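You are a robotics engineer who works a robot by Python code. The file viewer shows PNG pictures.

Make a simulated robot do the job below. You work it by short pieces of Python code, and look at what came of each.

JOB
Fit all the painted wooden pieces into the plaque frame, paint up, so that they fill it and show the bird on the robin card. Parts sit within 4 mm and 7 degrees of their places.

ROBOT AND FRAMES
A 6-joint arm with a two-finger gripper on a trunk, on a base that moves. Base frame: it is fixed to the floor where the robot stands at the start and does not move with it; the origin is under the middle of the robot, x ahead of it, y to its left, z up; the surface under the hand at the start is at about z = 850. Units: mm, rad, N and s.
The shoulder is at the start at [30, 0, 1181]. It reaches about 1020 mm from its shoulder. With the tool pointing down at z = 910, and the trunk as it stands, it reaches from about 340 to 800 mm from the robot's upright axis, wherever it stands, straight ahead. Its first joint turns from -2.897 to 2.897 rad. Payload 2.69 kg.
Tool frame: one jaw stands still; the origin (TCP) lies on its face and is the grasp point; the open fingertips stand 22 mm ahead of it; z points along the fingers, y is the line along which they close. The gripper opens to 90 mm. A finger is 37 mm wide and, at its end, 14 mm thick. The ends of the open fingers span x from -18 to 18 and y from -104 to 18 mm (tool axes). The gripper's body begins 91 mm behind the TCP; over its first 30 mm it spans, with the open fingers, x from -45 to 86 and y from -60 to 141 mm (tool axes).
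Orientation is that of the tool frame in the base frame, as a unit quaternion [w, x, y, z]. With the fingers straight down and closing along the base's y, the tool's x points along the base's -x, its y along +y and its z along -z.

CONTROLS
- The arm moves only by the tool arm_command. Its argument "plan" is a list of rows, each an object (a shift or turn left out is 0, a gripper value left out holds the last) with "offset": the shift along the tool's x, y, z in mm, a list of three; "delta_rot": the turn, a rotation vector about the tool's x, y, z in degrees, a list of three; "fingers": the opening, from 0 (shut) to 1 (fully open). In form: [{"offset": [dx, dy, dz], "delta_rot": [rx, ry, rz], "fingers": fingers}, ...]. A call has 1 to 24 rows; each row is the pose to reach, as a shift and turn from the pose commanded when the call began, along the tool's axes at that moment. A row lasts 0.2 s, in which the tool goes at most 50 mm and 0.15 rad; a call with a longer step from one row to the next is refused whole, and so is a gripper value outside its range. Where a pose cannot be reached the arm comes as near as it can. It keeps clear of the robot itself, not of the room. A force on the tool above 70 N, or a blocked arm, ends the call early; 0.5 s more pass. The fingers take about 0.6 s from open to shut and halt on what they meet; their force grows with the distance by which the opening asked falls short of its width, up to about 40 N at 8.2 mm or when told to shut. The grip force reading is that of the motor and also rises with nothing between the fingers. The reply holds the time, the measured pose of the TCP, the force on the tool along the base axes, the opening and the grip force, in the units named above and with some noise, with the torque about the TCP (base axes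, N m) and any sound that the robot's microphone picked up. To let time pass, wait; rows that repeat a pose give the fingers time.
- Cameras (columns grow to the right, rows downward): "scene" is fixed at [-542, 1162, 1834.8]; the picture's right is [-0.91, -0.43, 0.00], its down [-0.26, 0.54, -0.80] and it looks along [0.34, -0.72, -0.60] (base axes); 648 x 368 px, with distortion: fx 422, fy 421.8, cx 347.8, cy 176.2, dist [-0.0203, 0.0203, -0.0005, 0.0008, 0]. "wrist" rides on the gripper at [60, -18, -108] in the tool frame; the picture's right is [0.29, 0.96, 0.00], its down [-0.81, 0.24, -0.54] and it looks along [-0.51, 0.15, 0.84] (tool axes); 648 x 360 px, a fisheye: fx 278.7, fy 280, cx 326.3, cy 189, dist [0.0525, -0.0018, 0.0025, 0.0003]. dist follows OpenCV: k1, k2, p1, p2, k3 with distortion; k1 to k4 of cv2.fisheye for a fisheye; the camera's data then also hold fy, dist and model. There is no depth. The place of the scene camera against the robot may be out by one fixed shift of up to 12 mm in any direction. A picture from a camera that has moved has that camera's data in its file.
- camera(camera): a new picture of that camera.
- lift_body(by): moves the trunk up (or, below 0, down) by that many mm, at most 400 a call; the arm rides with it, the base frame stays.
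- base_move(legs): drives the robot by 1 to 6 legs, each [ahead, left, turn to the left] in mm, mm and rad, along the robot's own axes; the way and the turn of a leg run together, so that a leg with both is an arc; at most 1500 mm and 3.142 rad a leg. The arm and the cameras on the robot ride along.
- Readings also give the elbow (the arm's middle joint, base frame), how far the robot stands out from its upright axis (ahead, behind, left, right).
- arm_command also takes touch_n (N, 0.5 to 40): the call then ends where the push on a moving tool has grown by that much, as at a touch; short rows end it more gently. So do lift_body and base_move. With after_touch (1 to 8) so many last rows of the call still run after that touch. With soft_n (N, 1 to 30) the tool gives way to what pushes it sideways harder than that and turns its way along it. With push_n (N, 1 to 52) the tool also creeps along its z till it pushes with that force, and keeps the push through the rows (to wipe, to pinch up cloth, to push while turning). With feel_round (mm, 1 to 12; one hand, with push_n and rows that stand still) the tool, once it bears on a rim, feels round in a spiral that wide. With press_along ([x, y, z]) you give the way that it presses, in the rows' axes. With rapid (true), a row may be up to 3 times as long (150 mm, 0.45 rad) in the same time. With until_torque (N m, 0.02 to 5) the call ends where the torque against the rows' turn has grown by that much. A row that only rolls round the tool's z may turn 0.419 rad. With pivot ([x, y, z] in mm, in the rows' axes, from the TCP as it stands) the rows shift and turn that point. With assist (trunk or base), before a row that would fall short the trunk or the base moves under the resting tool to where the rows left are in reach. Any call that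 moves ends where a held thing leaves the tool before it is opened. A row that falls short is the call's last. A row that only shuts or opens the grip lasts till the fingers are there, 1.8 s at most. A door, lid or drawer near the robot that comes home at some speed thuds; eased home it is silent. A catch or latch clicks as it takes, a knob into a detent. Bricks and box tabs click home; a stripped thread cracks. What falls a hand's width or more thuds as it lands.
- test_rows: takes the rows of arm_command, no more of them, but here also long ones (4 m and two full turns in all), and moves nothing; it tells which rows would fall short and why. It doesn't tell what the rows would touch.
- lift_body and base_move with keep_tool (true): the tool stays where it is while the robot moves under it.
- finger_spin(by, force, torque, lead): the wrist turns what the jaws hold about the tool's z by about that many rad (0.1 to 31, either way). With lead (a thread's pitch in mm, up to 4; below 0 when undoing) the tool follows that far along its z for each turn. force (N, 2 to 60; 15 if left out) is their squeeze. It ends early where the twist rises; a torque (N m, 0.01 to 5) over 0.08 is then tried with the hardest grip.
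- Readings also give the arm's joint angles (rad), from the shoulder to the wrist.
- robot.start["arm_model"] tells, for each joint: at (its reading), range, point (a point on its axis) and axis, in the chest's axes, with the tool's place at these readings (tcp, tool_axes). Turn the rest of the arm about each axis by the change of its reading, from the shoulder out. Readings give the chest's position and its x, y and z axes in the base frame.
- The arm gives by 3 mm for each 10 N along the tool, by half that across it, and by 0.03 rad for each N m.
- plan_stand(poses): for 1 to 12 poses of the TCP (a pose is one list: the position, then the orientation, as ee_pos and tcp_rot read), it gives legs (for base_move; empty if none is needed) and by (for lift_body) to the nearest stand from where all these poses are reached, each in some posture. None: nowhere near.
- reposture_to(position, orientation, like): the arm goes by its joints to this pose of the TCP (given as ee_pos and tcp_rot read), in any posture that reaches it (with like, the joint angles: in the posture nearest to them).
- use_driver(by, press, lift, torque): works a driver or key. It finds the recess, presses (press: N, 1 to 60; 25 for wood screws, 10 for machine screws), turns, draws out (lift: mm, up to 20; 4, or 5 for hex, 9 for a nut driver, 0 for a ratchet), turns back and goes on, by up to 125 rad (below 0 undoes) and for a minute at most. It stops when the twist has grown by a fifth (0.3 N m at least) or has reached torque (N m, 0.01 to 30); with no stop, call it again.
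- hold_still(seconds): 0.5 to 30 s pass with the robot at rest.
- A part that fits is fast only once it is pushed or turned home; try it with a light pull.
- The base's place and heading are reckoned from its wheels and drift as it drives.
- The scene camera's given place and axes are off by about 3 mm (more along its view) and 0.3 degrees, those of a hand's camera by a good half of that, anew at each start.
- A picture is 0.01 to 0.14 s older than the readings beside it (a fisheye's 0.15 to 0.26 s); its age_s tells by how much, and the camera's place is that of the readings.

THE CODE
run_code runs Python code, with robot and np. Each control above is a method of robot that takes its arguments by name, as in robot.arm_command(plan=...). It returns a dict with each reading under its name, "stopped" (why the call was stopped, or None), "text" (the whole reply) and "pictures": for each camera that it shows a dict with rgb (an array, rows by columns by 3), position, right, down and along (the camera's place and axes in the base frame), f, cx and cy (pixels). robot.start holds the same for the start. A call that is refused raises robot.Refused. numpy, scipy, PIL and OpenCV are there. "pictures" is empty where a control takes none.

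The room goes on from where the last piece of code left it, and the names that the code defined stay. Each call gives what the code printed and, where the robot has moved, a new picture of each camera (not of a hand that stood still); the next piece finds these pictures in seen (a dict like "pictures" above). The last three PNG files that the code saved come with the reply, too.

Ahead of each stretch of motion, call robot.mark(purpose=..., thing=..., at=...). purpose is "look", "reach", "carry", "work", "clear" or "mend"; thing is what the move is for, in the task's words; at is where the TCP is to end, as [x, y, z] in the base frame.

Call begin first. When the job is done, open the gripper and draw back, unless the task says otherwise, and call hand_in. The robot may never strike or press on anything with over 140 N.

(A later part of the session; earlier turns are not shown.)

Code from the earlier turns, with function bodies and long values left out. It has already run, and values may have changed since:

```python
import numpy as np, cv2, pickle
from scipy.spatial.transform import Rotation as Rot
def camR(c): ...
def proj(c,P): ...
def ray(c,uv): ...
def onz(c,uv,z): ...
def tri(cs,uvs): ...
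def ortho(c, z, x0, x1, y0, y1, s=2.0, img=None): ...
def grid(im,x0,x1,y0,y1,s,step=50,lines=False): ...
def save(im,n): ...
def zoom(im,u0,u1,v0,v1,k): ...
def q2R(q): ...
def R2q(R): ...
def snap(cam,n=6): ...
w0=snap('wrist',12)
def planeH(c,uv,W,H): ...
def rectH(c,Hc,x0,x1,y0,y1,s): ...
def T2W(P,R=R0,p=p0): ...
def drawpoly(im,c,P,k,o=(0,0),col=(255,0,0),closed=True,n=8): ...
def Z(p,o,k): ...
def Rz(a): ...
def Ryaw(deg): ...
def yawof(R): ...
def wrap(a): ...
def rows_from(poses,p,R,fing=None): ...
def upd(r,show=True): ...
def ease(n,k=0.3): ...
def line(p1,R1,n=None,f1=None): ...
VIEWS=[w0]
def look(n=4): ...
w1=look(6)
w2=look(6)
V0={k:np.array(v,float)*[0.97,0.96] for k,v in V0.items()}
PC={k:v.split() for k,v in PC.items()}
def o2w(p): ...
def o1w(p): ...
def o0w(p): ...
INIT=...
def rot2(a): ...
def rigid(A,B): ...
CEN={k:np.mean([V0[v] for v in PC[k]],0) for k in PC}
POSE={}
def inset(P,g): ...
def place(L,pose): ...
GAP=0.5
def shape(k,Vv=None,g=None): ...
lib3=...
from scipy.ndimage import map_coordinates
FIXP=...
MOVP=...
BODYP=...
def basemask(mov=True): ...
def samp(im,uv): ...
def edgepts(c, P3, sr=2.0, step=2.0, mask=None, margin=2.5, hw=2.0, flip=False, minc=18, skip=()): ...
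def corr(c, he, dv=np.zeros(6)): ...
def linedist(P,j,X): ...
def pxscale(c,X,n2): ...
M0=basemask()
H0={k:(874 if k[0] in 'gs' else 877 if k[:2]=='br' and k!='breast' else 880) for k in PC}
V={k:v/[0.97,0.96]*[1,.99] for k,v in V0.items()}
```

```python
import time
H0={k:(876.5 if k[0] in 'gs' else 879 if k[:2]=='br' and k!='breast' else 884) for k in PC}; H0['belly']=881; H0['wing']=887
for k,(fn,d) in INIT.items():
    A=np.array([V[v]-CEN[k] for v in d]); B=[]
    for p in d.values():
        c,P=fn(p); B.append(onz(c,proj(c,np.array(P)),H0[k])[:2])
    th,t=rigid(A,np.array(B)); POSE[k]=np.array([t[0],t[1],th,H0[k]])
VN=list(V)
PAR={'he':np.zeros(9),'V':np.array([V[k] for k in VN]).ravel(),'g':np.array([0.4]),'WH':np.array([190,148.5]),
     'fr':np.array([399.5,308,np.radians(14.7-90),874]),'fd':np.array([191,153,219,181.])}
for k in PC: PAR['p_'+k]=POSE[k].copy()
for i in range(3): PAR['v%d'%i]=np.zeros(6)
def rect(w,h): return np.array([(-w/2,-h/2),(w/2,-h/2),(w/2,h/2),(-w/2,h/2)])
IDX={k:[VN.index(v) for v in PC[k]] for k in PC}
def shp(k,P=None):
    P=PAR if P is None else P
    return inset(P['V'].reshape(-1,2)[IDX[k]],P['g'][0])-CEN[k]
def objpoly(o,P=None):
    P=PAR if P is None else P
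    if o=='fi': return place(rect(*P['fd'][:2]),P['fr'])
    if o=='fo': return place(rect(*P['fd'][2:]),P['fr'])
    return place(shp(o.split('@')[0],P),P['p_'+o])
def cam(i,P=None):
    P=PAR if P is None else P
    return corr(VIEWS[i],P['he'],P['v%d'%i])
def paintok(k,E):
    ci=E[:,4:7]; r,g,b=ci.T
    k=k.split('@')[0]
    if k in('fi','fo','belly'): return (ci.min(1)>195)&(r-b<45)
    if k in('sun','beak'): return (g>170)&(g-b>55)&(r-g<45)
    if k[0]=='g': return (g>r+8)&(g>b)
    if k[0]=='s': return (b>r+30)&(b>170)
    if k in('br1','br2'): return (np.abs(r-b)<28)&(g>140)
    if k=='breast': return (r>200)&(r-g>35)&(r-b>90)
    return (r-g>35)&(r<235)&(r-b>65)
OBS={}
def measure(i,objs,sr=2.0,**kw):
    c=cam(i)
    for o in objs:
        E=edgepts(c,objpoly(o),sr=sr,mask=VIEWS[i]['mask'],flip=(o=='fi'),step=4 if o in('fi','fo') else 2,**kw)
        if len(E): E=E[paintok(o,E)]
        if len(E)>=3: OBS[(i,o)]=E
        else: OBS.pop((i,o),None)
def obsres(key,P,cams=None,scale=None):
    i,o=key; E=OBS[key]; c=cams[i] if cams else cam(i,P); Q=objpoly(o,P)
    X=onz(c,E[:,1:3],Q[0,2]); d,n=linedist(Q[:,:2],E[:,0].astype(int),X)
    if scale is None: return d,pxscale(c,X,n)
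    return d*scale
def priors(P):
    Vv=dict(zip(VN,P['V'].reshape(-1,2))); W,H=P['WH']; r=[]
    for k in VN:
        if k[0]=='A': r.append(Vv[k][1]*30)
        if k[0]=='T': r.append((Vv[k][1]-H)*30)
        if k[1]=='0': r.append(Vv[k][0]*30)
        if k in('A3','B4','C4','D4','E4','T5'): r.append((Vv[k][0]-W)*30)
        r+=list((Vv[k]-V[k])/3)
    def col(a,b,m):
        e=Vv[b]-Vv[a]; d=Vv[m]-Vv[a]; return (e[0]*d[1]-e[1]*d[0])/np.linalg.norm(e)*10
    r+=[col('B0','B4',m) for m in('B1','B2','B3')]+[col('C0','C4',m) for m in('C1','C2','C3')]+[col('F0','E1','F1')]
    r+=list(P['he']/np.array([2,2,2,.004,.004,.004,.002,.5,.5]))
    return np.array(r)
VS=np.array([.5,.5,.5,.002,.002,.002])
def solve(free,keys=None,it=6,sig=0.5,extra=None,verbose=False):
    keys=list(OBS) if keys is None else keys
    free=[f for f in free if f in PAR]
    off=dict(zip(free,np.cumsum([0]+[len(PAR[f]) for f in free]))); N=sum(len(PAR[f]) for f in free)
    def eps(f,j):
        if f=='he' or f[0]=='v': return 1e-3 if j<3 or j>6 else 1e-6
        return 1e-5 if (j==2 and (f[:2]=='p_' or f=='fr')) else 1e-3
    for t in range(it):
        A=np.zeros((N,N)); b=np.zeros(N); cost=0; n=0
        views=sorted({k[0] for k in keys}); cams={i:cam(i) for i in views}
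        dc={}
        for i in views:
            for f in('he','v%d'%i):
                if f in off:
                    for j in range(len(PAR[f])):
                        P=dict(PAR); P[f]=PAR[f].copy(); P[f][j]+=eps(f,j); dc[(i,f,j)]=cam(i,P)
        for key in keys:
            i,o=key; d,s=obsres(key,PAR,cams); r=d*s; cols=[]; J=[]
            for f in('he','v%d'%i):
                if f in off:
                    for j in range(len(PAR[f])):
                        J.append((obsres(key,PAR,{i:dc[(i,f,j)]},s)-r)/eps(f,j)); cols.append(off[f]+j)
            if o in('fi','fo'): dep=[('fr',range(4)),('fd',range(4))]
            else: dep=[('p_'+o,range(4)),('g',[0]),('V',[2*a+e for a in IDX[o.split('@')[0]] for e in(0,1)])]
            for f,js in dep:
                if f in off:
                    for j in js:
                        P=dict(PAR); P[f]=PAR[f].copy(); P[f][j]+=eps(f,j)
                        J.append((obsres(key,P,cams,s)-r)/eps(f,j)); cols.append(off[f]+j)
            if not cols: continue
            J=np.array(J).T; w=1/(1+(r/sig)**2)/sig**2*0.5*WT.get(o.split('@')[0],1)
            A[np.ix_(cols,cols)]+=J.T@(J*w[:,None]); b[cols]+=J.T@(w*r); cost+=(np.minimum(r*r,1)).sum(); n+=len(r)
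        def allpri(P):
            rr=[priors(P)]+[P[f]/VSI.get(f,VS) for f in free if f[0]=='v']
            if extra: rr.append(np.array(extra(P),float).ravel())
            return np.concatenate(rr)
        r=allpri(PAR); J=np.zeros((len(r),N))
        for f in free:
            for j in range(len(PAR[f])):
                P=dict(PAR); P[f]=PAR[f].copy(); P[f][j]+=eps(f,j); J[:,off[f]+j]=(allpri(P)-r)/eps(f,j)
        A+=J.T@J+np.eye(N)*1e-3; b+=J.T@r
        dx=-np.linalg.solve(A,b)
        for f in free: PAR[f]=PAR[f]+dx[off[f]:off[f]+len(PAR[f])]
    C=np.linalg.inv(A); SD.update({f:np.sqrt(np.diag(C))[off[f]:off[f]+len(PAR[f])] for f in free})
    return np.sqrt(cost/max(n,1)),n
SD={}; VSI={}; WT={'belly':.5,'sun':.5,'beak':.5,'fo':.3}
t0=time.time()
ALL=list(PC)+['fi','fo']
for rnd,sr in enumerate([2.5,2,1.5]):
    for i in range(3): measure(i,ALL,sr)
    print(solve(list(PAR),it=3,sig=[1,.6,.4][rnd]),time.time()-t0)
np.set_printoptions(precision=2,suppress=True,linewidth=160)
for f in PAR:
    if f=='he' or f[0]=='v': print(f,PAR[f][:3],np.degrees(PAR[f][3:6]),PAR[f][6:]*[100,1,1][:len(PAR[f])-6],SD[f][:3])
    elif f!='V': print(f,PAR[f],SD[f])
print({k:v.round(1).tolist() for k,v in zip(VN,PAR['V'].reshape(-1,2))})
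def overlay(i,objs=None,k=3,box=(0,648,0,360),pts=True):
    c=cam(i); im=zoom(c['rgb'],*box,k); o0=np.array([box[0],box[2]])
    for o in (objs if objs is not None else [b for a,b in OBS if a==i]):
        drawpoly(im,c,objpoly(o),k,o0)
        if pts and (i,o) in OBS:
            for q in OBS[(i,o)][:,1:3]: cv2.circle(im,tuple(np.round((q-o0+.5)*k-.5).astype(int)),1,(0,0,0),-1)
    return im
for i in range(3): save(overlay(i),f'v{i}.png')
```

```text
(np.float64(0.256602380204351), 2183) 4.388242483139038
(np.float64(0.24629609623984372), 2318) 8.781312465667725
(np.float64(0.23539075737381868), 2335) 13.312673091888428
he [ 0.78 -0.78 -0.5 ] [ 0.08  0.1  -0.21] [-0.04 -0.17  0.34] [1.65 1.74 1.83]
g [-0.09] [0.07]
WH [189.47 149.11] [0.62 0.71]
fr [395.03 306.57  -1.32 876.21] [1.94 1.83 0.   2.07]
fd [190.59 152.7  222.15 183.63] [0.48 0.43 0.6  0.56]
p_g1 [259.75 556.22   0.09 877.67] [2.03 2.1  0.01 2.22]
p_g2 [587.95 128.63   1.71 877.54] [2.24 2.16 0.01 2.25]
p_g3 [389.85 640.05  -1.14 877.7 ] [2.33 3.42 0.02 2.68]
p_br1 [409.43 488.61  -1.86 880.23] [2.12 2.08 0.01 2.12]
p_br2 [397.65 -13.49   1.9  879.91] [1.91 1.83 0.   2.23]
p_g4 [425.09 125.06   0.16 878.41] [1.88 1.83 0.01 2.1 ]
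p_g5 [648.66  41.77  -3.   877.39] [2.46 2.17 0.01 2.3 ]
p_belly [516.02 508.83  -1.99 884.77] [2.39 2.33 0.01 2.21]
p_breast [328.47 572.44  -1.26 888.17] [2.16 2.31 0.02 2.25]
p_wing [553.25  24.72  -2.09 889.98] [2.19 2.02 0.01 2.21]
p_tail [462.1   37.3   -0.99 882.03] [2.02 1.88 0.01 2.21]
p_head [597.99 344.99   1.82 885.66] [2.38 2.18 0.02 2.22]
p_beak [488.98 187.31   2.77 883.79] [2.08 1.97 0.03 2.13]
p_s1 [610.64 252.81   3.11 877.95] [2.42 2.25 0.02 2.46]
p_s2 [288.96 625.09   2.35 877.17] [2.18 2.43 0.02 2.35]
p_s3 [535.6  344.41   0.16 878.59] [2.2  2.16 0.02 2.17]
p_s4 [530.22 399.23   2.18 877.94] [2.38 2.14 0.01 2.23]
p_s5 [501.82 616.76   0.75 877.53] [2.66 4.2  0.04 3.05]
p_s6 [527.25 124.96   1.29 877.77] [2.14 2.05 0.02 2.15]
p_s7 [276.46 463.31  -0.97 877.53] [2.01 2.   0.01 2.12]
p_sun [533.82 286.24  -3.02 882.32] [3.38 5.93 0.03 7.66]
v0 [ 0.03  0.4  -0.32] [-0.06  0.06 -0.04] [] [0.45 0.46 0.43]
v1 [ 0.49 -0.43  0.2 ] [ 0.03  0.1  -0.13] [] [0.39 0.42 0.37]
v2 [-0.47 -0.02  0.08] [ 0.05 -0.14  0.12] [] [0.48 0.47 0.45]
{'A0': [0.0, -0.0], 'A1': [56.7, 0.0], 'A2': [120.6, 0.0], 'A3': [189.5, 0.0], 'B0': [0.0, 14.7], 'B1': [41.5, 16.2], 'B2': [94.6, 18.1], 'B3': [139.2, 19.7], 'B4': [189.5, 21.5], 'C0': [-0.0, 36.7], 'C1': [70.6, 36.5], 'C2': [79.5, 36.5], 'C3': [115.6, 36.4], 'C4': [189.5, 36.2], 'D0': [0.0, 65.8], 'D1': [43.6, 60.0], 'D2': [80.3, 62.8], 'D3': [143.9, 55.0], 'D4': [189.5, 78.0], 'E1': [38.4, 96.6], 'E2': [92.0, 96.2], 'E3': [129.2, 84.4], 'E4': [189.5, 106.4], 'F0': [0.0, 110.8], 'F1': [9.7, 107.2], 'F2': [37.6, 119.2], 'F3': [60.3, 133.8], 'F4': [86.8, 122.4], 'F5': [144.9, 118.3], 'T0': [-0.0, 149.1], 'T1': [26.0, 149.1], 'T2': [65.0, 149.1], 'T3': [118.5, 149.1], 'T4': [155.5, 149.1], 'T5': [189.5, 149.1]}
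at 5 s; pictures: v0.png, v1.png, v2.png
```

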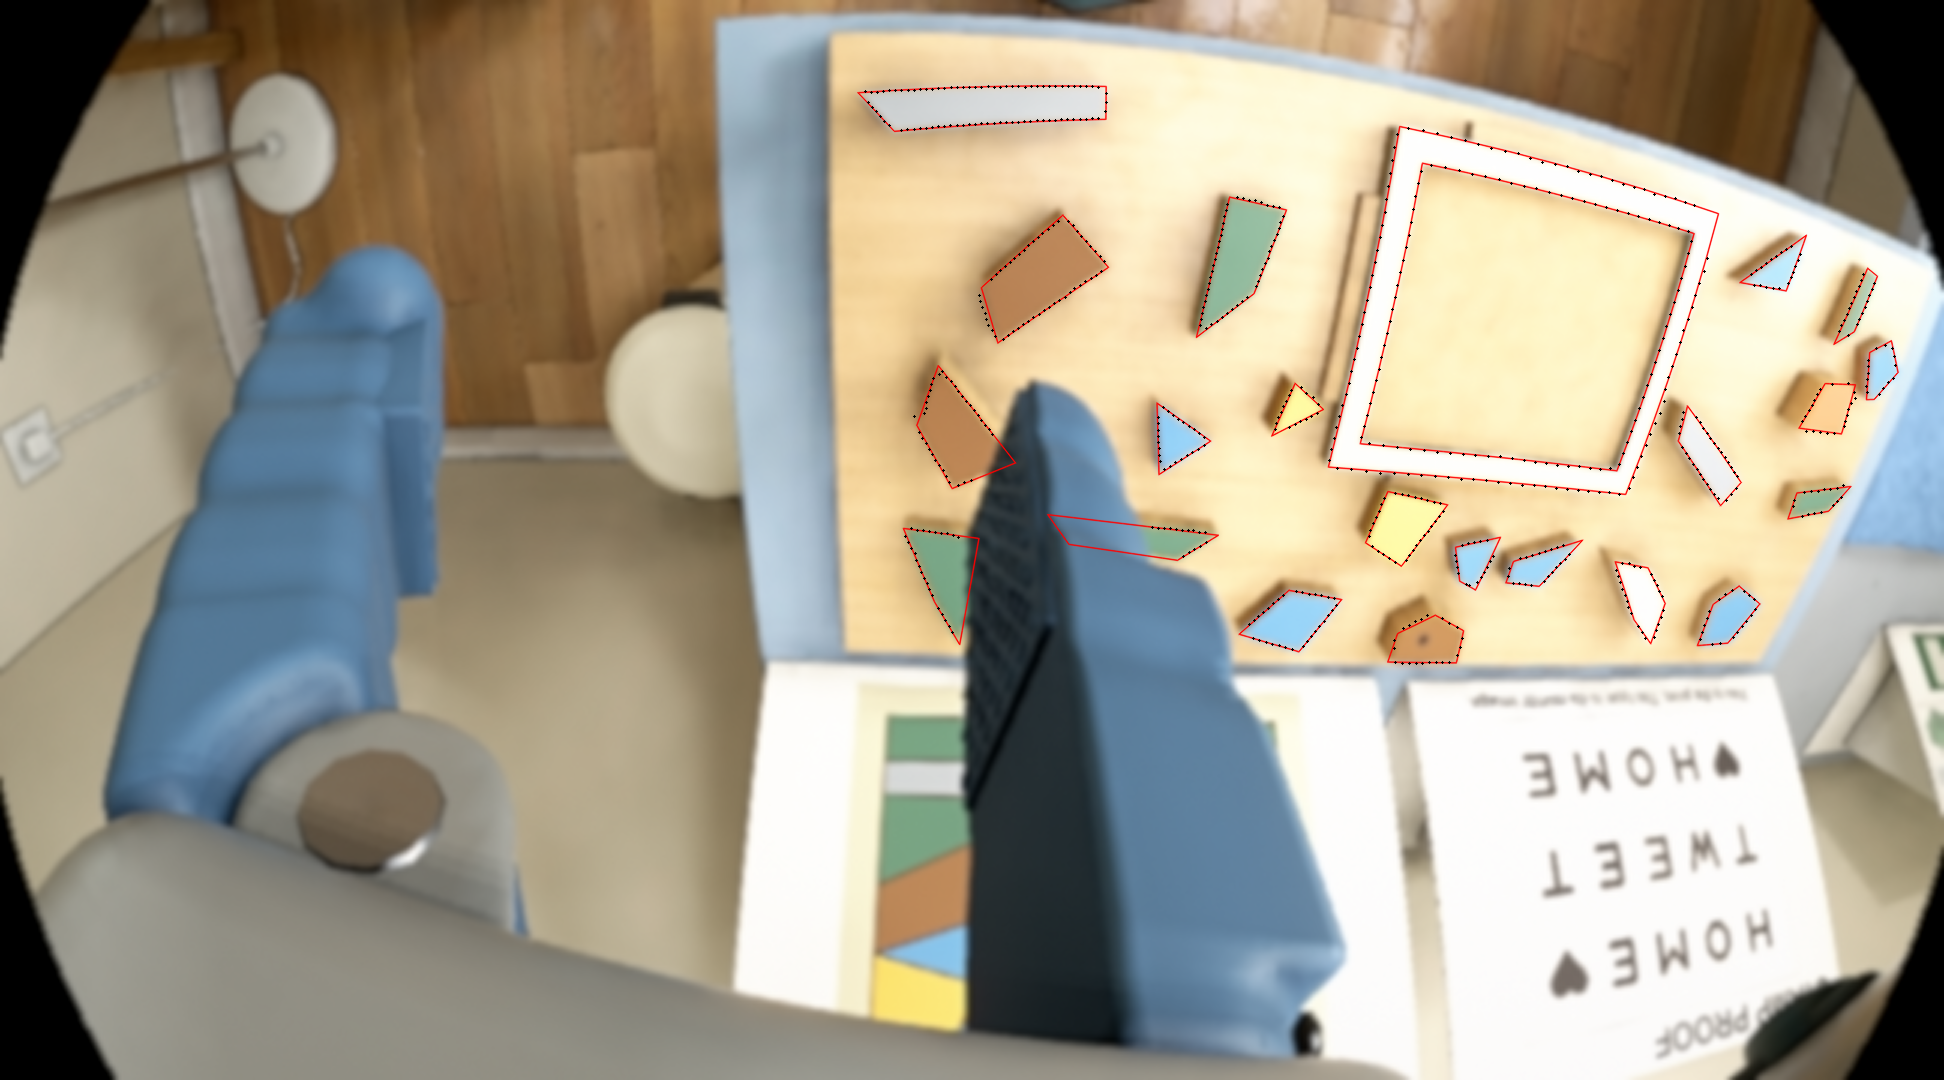

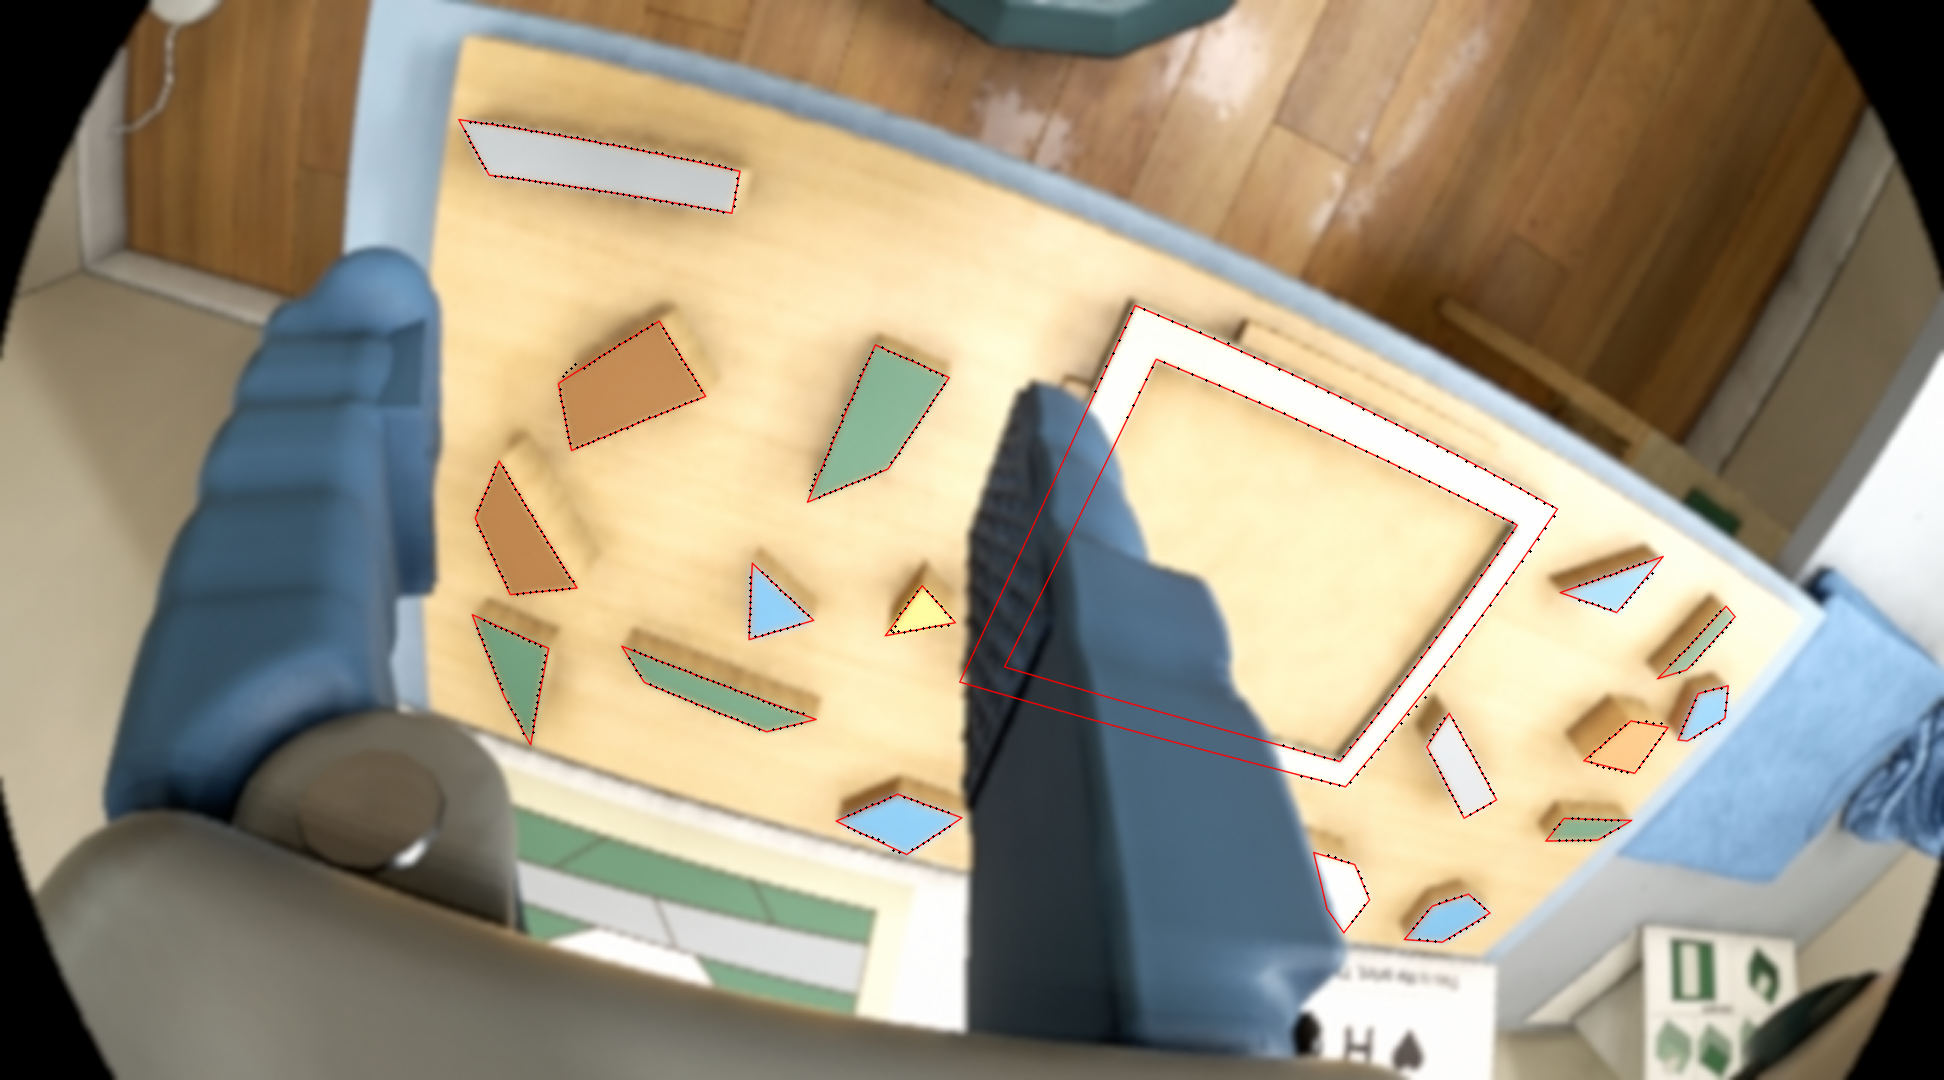

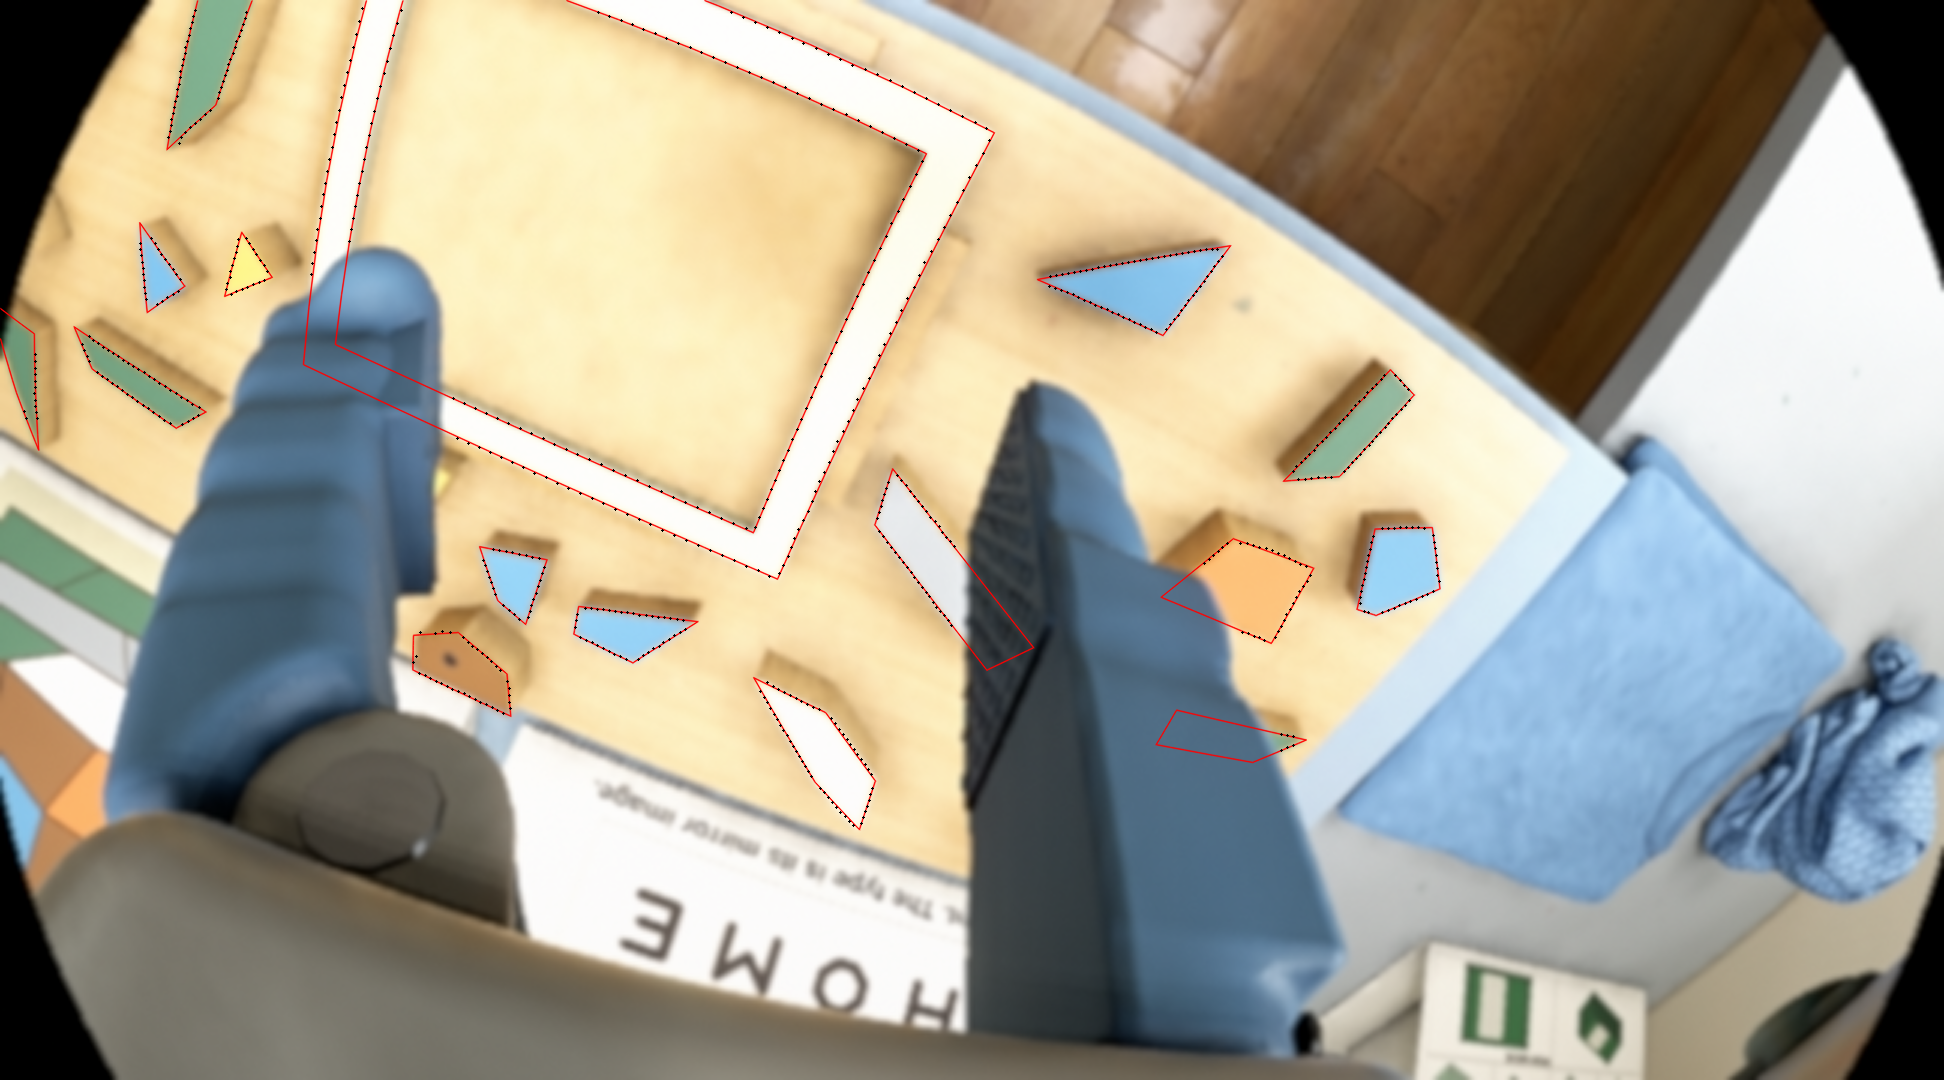

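```python
np.set_printoptions(precision=1,suppress=True,linewidth=200)
def profs(i,o):
    c=cam(i); P3=objpoly(o); out=[]
    for j in range(len(P3)):
        a,b=P3[j],P3[(j+1)%len(P3)]; X=a+(b-a)*np.linspace(.3,.7,15)[:,None]
        u=proj(c,X); d=proj(c,X+(b-a)*1e-3)-u; d/=np.linalg.norm(d,axis=1)[:,None]
        e=(b-a)/np.linalg.norm(b-a); no=np.array([e[1],-e[0],0]); o2=proj(c,X+no*.1)-u
        nn=np.stack([d[:,1],-d[:,0]],1); nn*=np.sign((nn*o2).sum(1))[:,None]
        ss=np.arange(-4,4.1,.5); pr=samp(c['rgb'],u[:,None]+nn[:,None]*ss[None,:,None]).mean(0)
        print(o,j); print(pr.T.round(0).astype(int))
profs(1,'g4'); profs(2,'s7'); profs(2,'fi')
save(np.hstack([zoom(w1['rgb'],255,325,100,175,12),zoom(w2['rgb'],340,415,60,135,12)]),'z.png')
cT=dict(w2); cT['position']=np.array([58.6,-17.6,-109.3]); Rc=camR(w2)@w2['R']; cT['right'],cT['down'],cT['along']=Rc
def onax(c,uv,ax,v):
    r=ray(c,uv); t=(v-c['position'][ax])/r[...,ax]; return c['position']+r*t[...,None]
for x in(18,22,26,30): print(x,onax(cT,Z((371,809),(0,0),3),0,x))
print(onax(cT,Z([(1028,385),(1010,410),(990,455),(970,520),(965,600),(965,700),(968,795),(1048,627),(1040,450)],(0,0),3),1,0.))
print(onax(cT,Z([(1028,385),(1010,410),(990,455),(970,520),(965,600),(965,700),(968,795),(1048,627),(1040,450)],(0,0),3),1,1.5))
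save(np.hstack([zoom(w1['rgb'],20,190,70,330,5),zoom(w1['rgb'],305,455,100,360,5)]),'z2.png')
```

```text
g4 0
[[139 140 140 141 142 143 146 150 155 162 170 178 185 192 198 204 209]
 [183 183 183 182 180 176 172 167 163 160 159 160 162 166 169 174 178]
 [153 153 152 151 149 145 139 133 128 123 121 120 121 123 126 129 133]]
g4 1
[[141 142 143 145 149 156 168 183 200 217 232 242 249 252 253 254 254]
 [184 184 183 183 183 184 189 195 204 212 220 225 228 230 230 231 231]
 [154 153 152 151 151 151 153 158 164 170 176 180 182 182 182 183 183]]
g4 2
[[143 143 144 146 149 155 165 179 196 213 229 240 247 251 253 253 254]
 [185 185 184 184 184 186 189 195 203 212 220 225 229 230 231 231 231]
 [155 155 154 154 153 154 156 160 167 174 180 184 187 187 187 188 188]]
g4 3
[[140 140 141 143 146 151 157 165 174 182 190 195 198 200 203 207 214]
 [183 183 182 182 181 180 178 177 175 174 172 170 168 167 169 173 179]
 [153 153 152 150 148 145 141 136 131 125 120 115 112 110 112 117 126]]
s7 0
[[134 135 136 139 142 145 147 148 148 147 145 146 149 156 165 175 183]
 [194 194 193 192 189 183 175 165 152 139 127 120 119 123 132 141 150]
 [234 233 232 228 222 211 196 176 153 129 107  92  84  84  90  98 107]]
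s7 1
[[128 129 130 132 134 137 140 144 148 154 160 167 174 180 185 189 193]
 [189 189 189 188 185 182 176 170 163 156 152 151 151 154 156 159 162]
 [230 229 228 226 221 213 202 187 171 154 140 129 122 118 116 117 118]]
s7 2
[[140 140 142 144 149 156 166 179 194 207 219 228 234 239 241 243 244]
 [199 199 199 198 198 199 200 203 205 208 211 212 213 214 215 216 216]
 [239 238 237 235 231 227 221 214 207 198 190 182 176 171 169 168 167]]
fi 0
[[238 235 232 228 226 225 227 233 240 246 250 251 252 252 252 252 252]
 [205 202 199 196 195 196 201 210 221 233 241 245 247 248 248 248 248]
 [147 144 142 141 142 147 156 170 188 205 220 229 234 237 239 240 241]]
fi 1
[[233 227 222 219 218 219 222 229 237 245 251 253 254 254 254 254 254]
 [209 205 203 202 204 207 212 220 230 240 248 252 254 254 254 254 254]
 [160 159 160 162 166 172 180 192 206 221 233 241 246 248 250 250 251]]
fi 2
[[230 221 211 204 200 201 208 218 231 242 249 252 253 254 253 253 252]
 [204 196 188 183 182 186 194 207 222 236 245 250 252 253 253 252 252]
 [154 148 142 140 142 149 162 179 199 218 232 241 246 248 250 250 250]]
fi 3
[[223 220 217 215 213 213 217 224 233 242 249 253 254 254 254 254 254]
 [189 187 185 183 183 185 191 202 216 230 242 249 252 253 254 254 254]
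 [135 133 131 131 133 138 149 165 184 204 221 233 241 245 247 248 248]]
18 [ 18.  -41.1 -83.9]
22 [ 22.  -38.8 -86.4]
26 [ 26.  -36.5 -88.9]
30 [ 30.  -34.1 -91.4]
[[ 22.6   0.   -0.3]
 [ 15.2   0.    8. ]
 [  5.2   0.   12.8]
 [ -6.    0.   10.7]
 [ -7.8   0.   -9.9]
 [ -6.4   0.  -33. ]
 [ -4.4   0.  -50.1]
 [ 19.9   0.  -52.3]
 [ 23.2   0.  -23.3]]
[[ 19.5   1.5   9. ]
 [ 11.5   1.5  18. ]
 [  0.6   1.5  23.2]
 [-11.5   1.5  21. ]
 [-13.4   1.5  -1.4]
 [-12.    1.5 -26.5]
 [ -9.7   1.5 -45.1]
 [ 16.6   1.5 -47.4]
 [ 20.2   1.5 -16. ]]
at 5 s; pictures: z.png, z2.png
```

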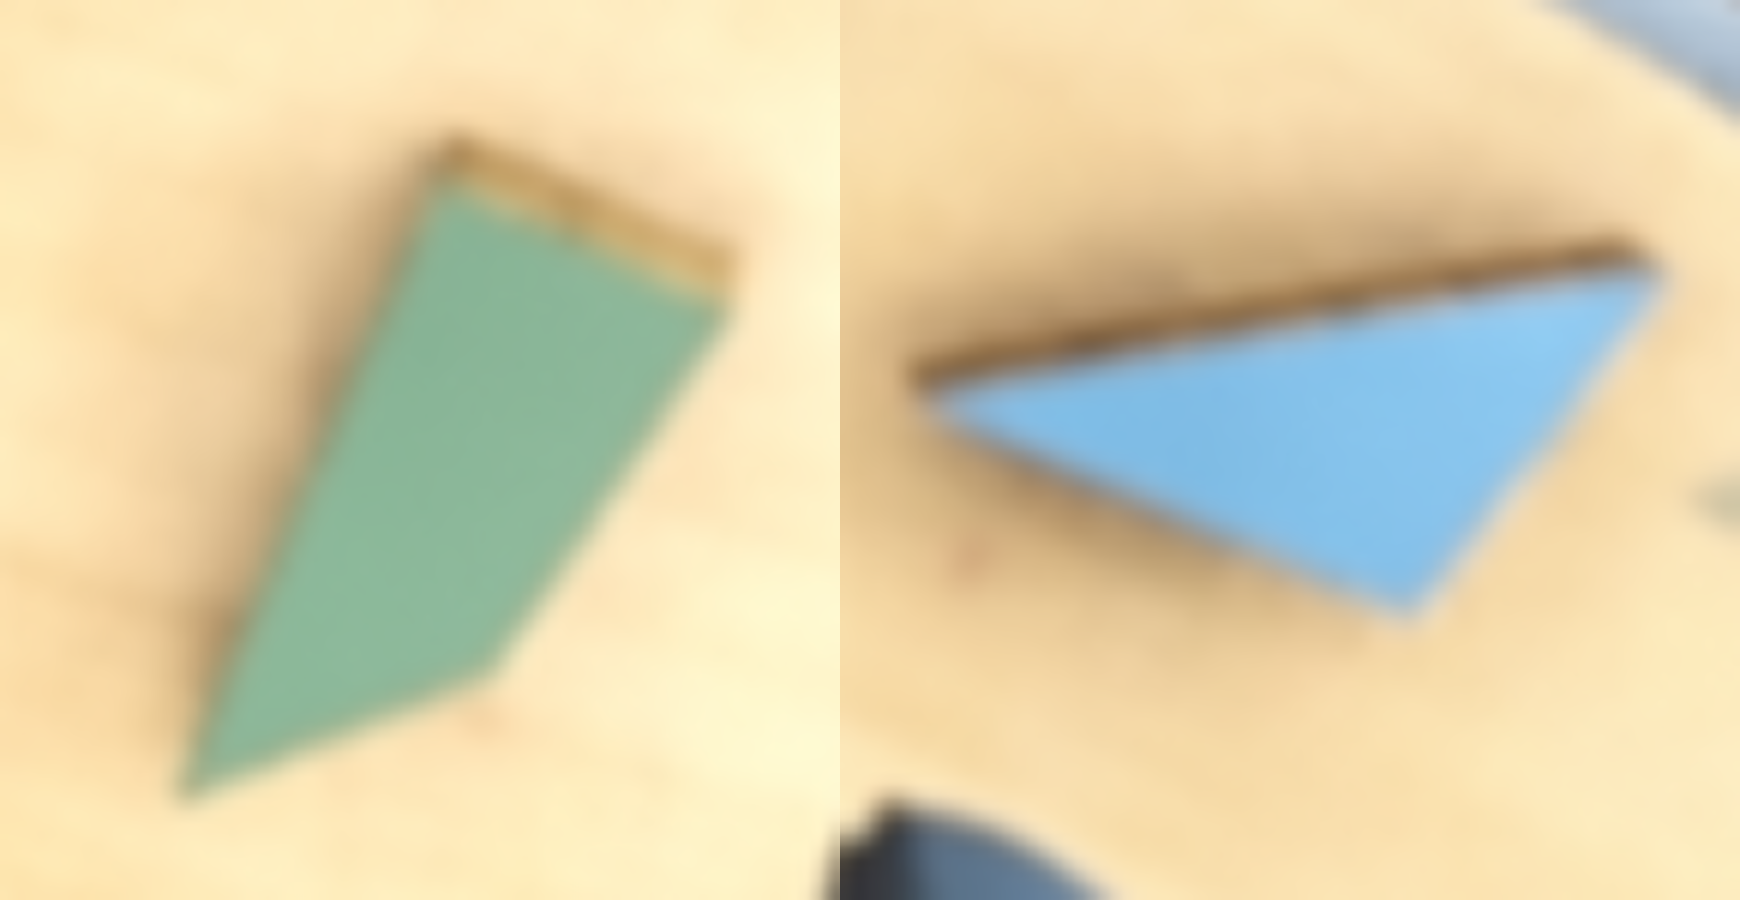

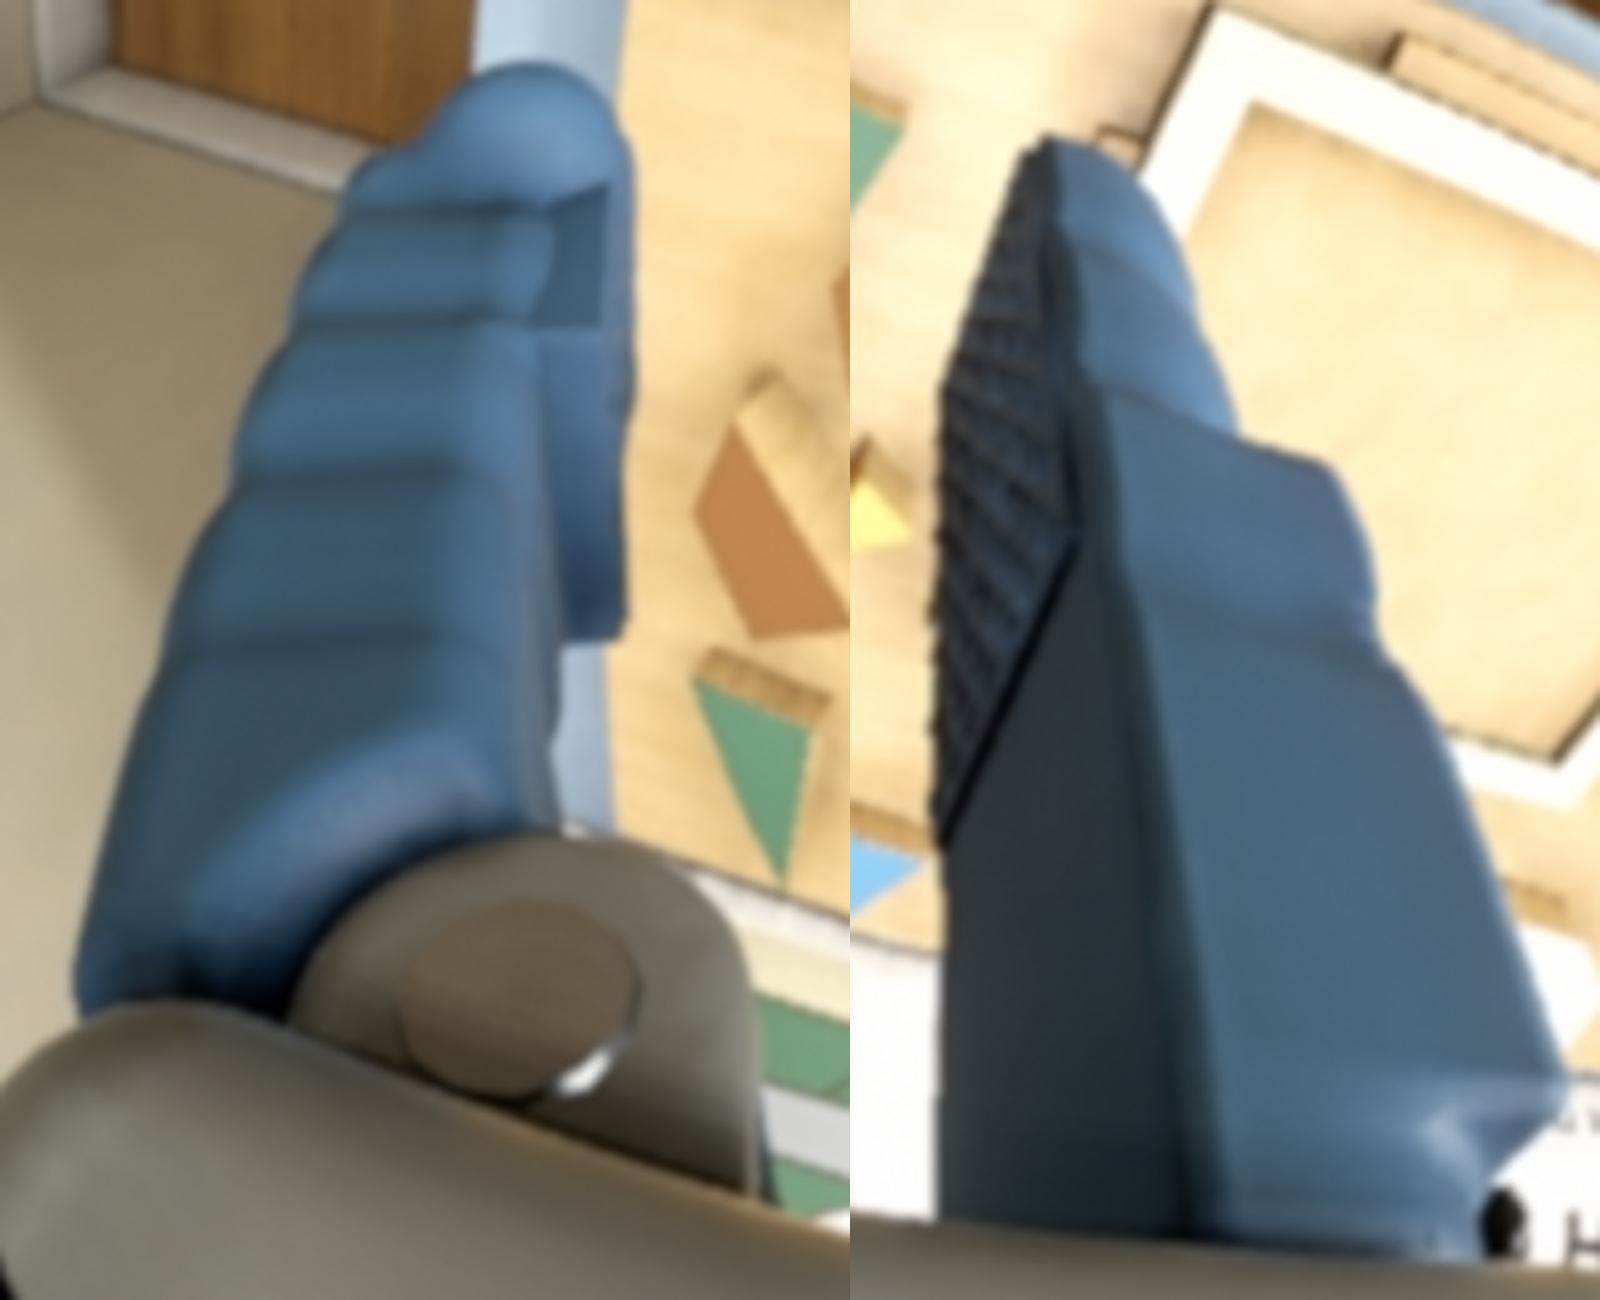

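```python
lib4=r'''
def edgepts(c,P3,sr=2.0,step=2.0,mask=None,margin=3.0,hw=2.5,flip=False,minc=12,skip=(),lw=0.1,lwside=None):
    im=c['rgb']; out=[]; n=len(P3)
    for j in range(n):
        if j in skip: continue
        a,b=P3[j],P3[(j+1)%n]; ua,ub=proj(c,np.array([a,b])); L=np.linalg.norm(ub-ua)
        if L<2*margin+1 or L>1500: continue
        ts=np.linspace(margin/L,1-margin/L,max(2,int((L-2*margin)/step)+1))
        X=a+(b-a)*ts[:,None]; u=proj(c,X); d=proj(c,X+(b-a)*1e-3)-u; d/=np.linalg.norm(d,axis=1)[:,None]
        e=(b-a)/np.linalg.norm(b-a); no=np.array([e[1],-e[0],0])*(-1 if flip else 1)
        l=lwside if (lwside is not None and (c['position']-a)@no>0) else lw
        Mx=np.array([[1,-1,0],[0,1,-1],[l/3,l/3,l/3]]).T
        o=proj(c,X+no*0.1)-u; nn=np.stack([d[:,1],-d[:,0]],1); nn*=np.sign((nn*o).sum(1))[:,None]
        ss=np.arange(-(sr+hw+.5),sr+hw+.51,0.25)
        pr=samp(im,u[:,None]+nn[:,None]*ss[None,:,None]); h=int(hw/.25); pf=pr@Mx
        for i in range(len(ts)):
            if not(2<u[i,0]<645 and 2<u[i,1]<357): continue
            p=pf[i]; g=np.linalg.norm(p[6:]-p[:-6],axis=1); s2=ss[3:-3]
            k=np.argmax(g*(np.abs(s2)<=sr)*(1-0.2*(s2/sr)**2))+3
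            if abs(ss[k])>=sr-1e-6: continue
            for rep in range(2):
                ci=p[max(k-h-1,0):k-h+2].mean(0); co=p[k+h-1:k+h+2].mean(0); D=co-ci; con=np.linalg.norm(D)
                if con<minc: break
                al=np.clip((p[k-h:k+h+1]-ci)@D/con**2,0,1); s=ss[k+h]-(al[1:]+al[:-1]).sum()/2*.25
                kk=k; k=int(np.clip(np.round((s-ss[0])/.25),h+1,len(ss)-h-2))
            if con<minc: continue
            q=u[i]+nn[i]*s
            if mask is not None:
                w=np.round(q+nn[i]*np.array([-hw-.5,0,hw+.5])[:,None]).astype(int)
                if (w<0).any() or (w[:,0]>647).any() or (w[:,1]>359).any() or mask[w[:,1],w[:,0]].any(): continue
            out.append((j,q[0],q[1],con,*pr[i][kk-h],*pr[i][kk+h]))
    return np.array(out).reshape(-1,10)
'''
open('lib4.py','w').write(lib4); exec(lib4)
def measure(i,objs,sr=2.0,**kw):
    c=cam(i)
    for o in objs:
        b=o.split('@')[0]; fr=o in('fi','fo')
        E=edgepts(c,objpoly(o),sr=sr,mask=VIEWS[i]['mask'],flip=(o=='fi'),step=4 if fr else 2,lw=.25 if b in('wing','tail','head') else .1,lwside=2 if fr else None,hw=2.0 if fr else 2.5,**kw)
        if len(E): E=E[paintok(o,E)]
        if len(E)>=3: OBS[(i,o)]=E
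        else: OBS.pop((i,o),None)
for rnd,sr in enumerate([2,1.5]):
    for i in range(3): measure(i,ALL,sr)
    print(solve(list(PAR),it=3,sig=.3))
np.set_printoptions(precision=2,suppress=True,linewidth=160)
def report():
    for f in PAR:
        if f=='he': print(f,PAR[f][:3],np.degrees(PAR[f][3:6]),PAR[f][6:]*[100,1,1],SD[f][:3])
        elif f in('g','WH','fr','fd'): print(f,PAR[f],SD.get(f))
    print({k:round(PAR['p_'+k][3],1) for k in PC})
report()
print({k:v.round(1).tolist() for k,v in zip(VN,PAR['V'].reshape(-1,2))})
for key in OBS:
    d,s=obsres(key,PAR); print(key,len(d),'%.2f'%np.mean(d*s),end='; ')
cT['position']=np.array([58.6,-19.5,-109.3])
def Zp(p): return Z(p,(20,70),5)
print()
for x in(14,18): print(x,onax(cT,Zp([(550,210),(608,185),(603,325),(540,328),(540,62),(610,110),(440,120),(360,175),(300,300),(235,450)]),0,x)[:,1:])
print(onax(cT,Zp([(625,640),(562,645),(634,400)]),0,-18)[:,1:])
print(onax(cT,Z((371,809),(0,0),3),0,22))
```

```text
(np.float64(0.19567490247841704), 2246)
(np.float64(0.196991116381022), 2257)
he [ 0.77 -0.98 -0.62] [ 0.02  0.04 -0.18] [-0.1  -0.22  0.38] [1.63 1.72 1.82]
g [-0.08] [0.07]
WH [189.59 148.97] [0.58 0.69]
fr [395.22 306.41  -1.32 876.19] [1.88 1.8  0.   2.05]
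fd [190.94 153.02 222.2  183.73] [0.46 0.4  0.56 0.5 ]
{'g1': np.float64(878.7), 'g2': np.float64(878.2), 'g3': np.float64(879.2), 'br1': np.float64(880.8), 'br2': np.float64(880.2), 'g4': np.float64(878.0), 'g5': np.float64(878.4), 'belly': np.float64(885.2), 'breast': np.float64(889.2), 'wing': np.float64(890.5), 'tail': np.float64(883.0), 'head': np.float64(886.1), 'beak': np.float64(884.4), 's1': np.float64(878.0), 's2': np.float64(877.6), 's3': np.float64(878.5), 's4': np.float64(878.2), 's5': np.float64(878.2), 's6': np.float64(878.0), 's7': np.float64(878.1), 'sun': np.float64(891.5)}
{'A0': [0.0, -0.0], 'A1': [56.2, 0.0], 'A2': [119.3, 0.0], 'A3': [189.6, 0.0], 'B0': [-0.0, 14.1], 'B1': [40.4, 15.5], 'B2': [94.4, 17.4], 'B3': [140.2, 19.0], 'B4': [189.6, 20.8], 'C0': [-0.0, 36.8], 'C1': [70.5, 36.4], 'C2': [78.7, 36.4], 'C3': [114.2, 36.2], 'C4': [189.6, 35.8], 'D0': [0.0, 65.6], 'D1': [42.9, 59.9], 'D2': [81.4, 63.2], 'D3': [145.2, 54.4], 'D4': [189.6, 76.7], 'E1': [37.8, 96.6], 'E2': [92.8, 96.0], 'E3': [129.6, 84.4], 'E4': [189.6, 107.0], 'F0': [-0.0, 110.6], 'F1': [8.4, 107.5], 'F2': [37.7, 118.8], 'F3': [60.8, 133.7], 'F4': [87.3, 122.7], 'F5': [144.5, 118.2], 'T0': [-0.0, 149.0], 'T1': [26.5, 149.0], 'T2': [64.9, 149.0], 'T3': [118.3, 149.0], 'T4': [155.6, 149.0], 'T5': [189.6, 149.0]}
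(0, 'g1') 18 0.31; (0, 'g2') 15 0.04; (0, 'g3') 15 -0.04; (0, 'br1') 30 0.11; (0, 'br2') 80 0.00; (0, 'g4') 48 -0.09; (0, 'g5') 22 -0.03; (0, 'belly') 23 0.18; (0, 'breast') 15 -0.38; (0, 'wing') 33 -0.05; (0, 'tail') 52 0.15; (0, 'head') 18 0.10; (0, 'beak') 17 0.28; (0, 's1') 31 0.06; (0, 's2') 14 -0.15; (0, 's3') 15 0.16; (0, 's4') 18 0.05; (0, 's5') 19 0.01; (0, 's6') 26 0.02; (0, 's7') 19 0.02; (0, 'sun') 31 0.00; (0, 'fi') 86 -0.00; (0, 'fo') 100 0.08; (1, 'g1') 22 0.18; (1, 'g2') 58 -0.02; (1, 'g3') 18 0.01; (1, 'br1') 33 0.05; (1, 'br2') 95 -0.00; (1, 'g4') 63 0.05; (1, 'g5') 41 -0.18; (1, 'belly') 11 0.02; (1, 'breast') 14 0.02; (1, 'wing') 49 -0.02; (1, 'tail') 62 -0.05; (1, 'beak') 24 0.11; (1, 's1') 36 -0.00; (1, 's2') 17 -0.08; (1, 's5') 22 0.00; (1, 's6') 31 -0.01; (1, 's7') 28 0.09; (1, 'fi') 66 0.01; (1, 'fo') 78 0.01; (2, 'g1') 47 0.01; (2, 'g2') 43 -0.04; (2, 'g3') 5 -0.06; (2, 'br1') 43 0.02; (2, 'g4') 46 0.00; (2, 'g5') 12 0.15; (2, 'belly') 54 0.12; (2, 'breast') 34 0.15; (2, 'head') 32 -0.10; (2, 'beak') 21 0.11; (2, 's2') 35 0.07; (2, 's3') 29 0.00; (2, 's4') 35 -0.03; (2, 's6') 25 0.04; (2, 's7') 63 0.04; (2, 'fi') 108 -0.02; (2, 'fo') 112 0.02; 
14 [[ -86.51  -16.46]
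 [ -85.55   -9.42]
 [ -71.2   -31.87]
 [ -74.8   -34.27]
 [-112.02   16.98]
 [ -96.66    7.5 ]
 [-108.77   -3.26]
 [-105.66  -17.78]
 [ -93.04  -38.43]
 [ -82.71  -55.49]]
18 [[ -80.5   -24.79]
 [ -79.62  -18.38]
 [ -66.56  -38.82]
 [ -69.84  -41.  ]
 [-103.72    5.65]
 [ -89.74   -2.98]
 [-100.76  -12.77]
 [ -97.93  -25.99]
 [ -86.44  -44.78]
 [ -77.04  -60.32]]
[[-75.07 -25.81]
 [-79.66 -28.59]
 [-95.47   9.99]]
[ 22.   -40.68 -86.43]
at 5 s; pictures: none, as the robot has not moved
```

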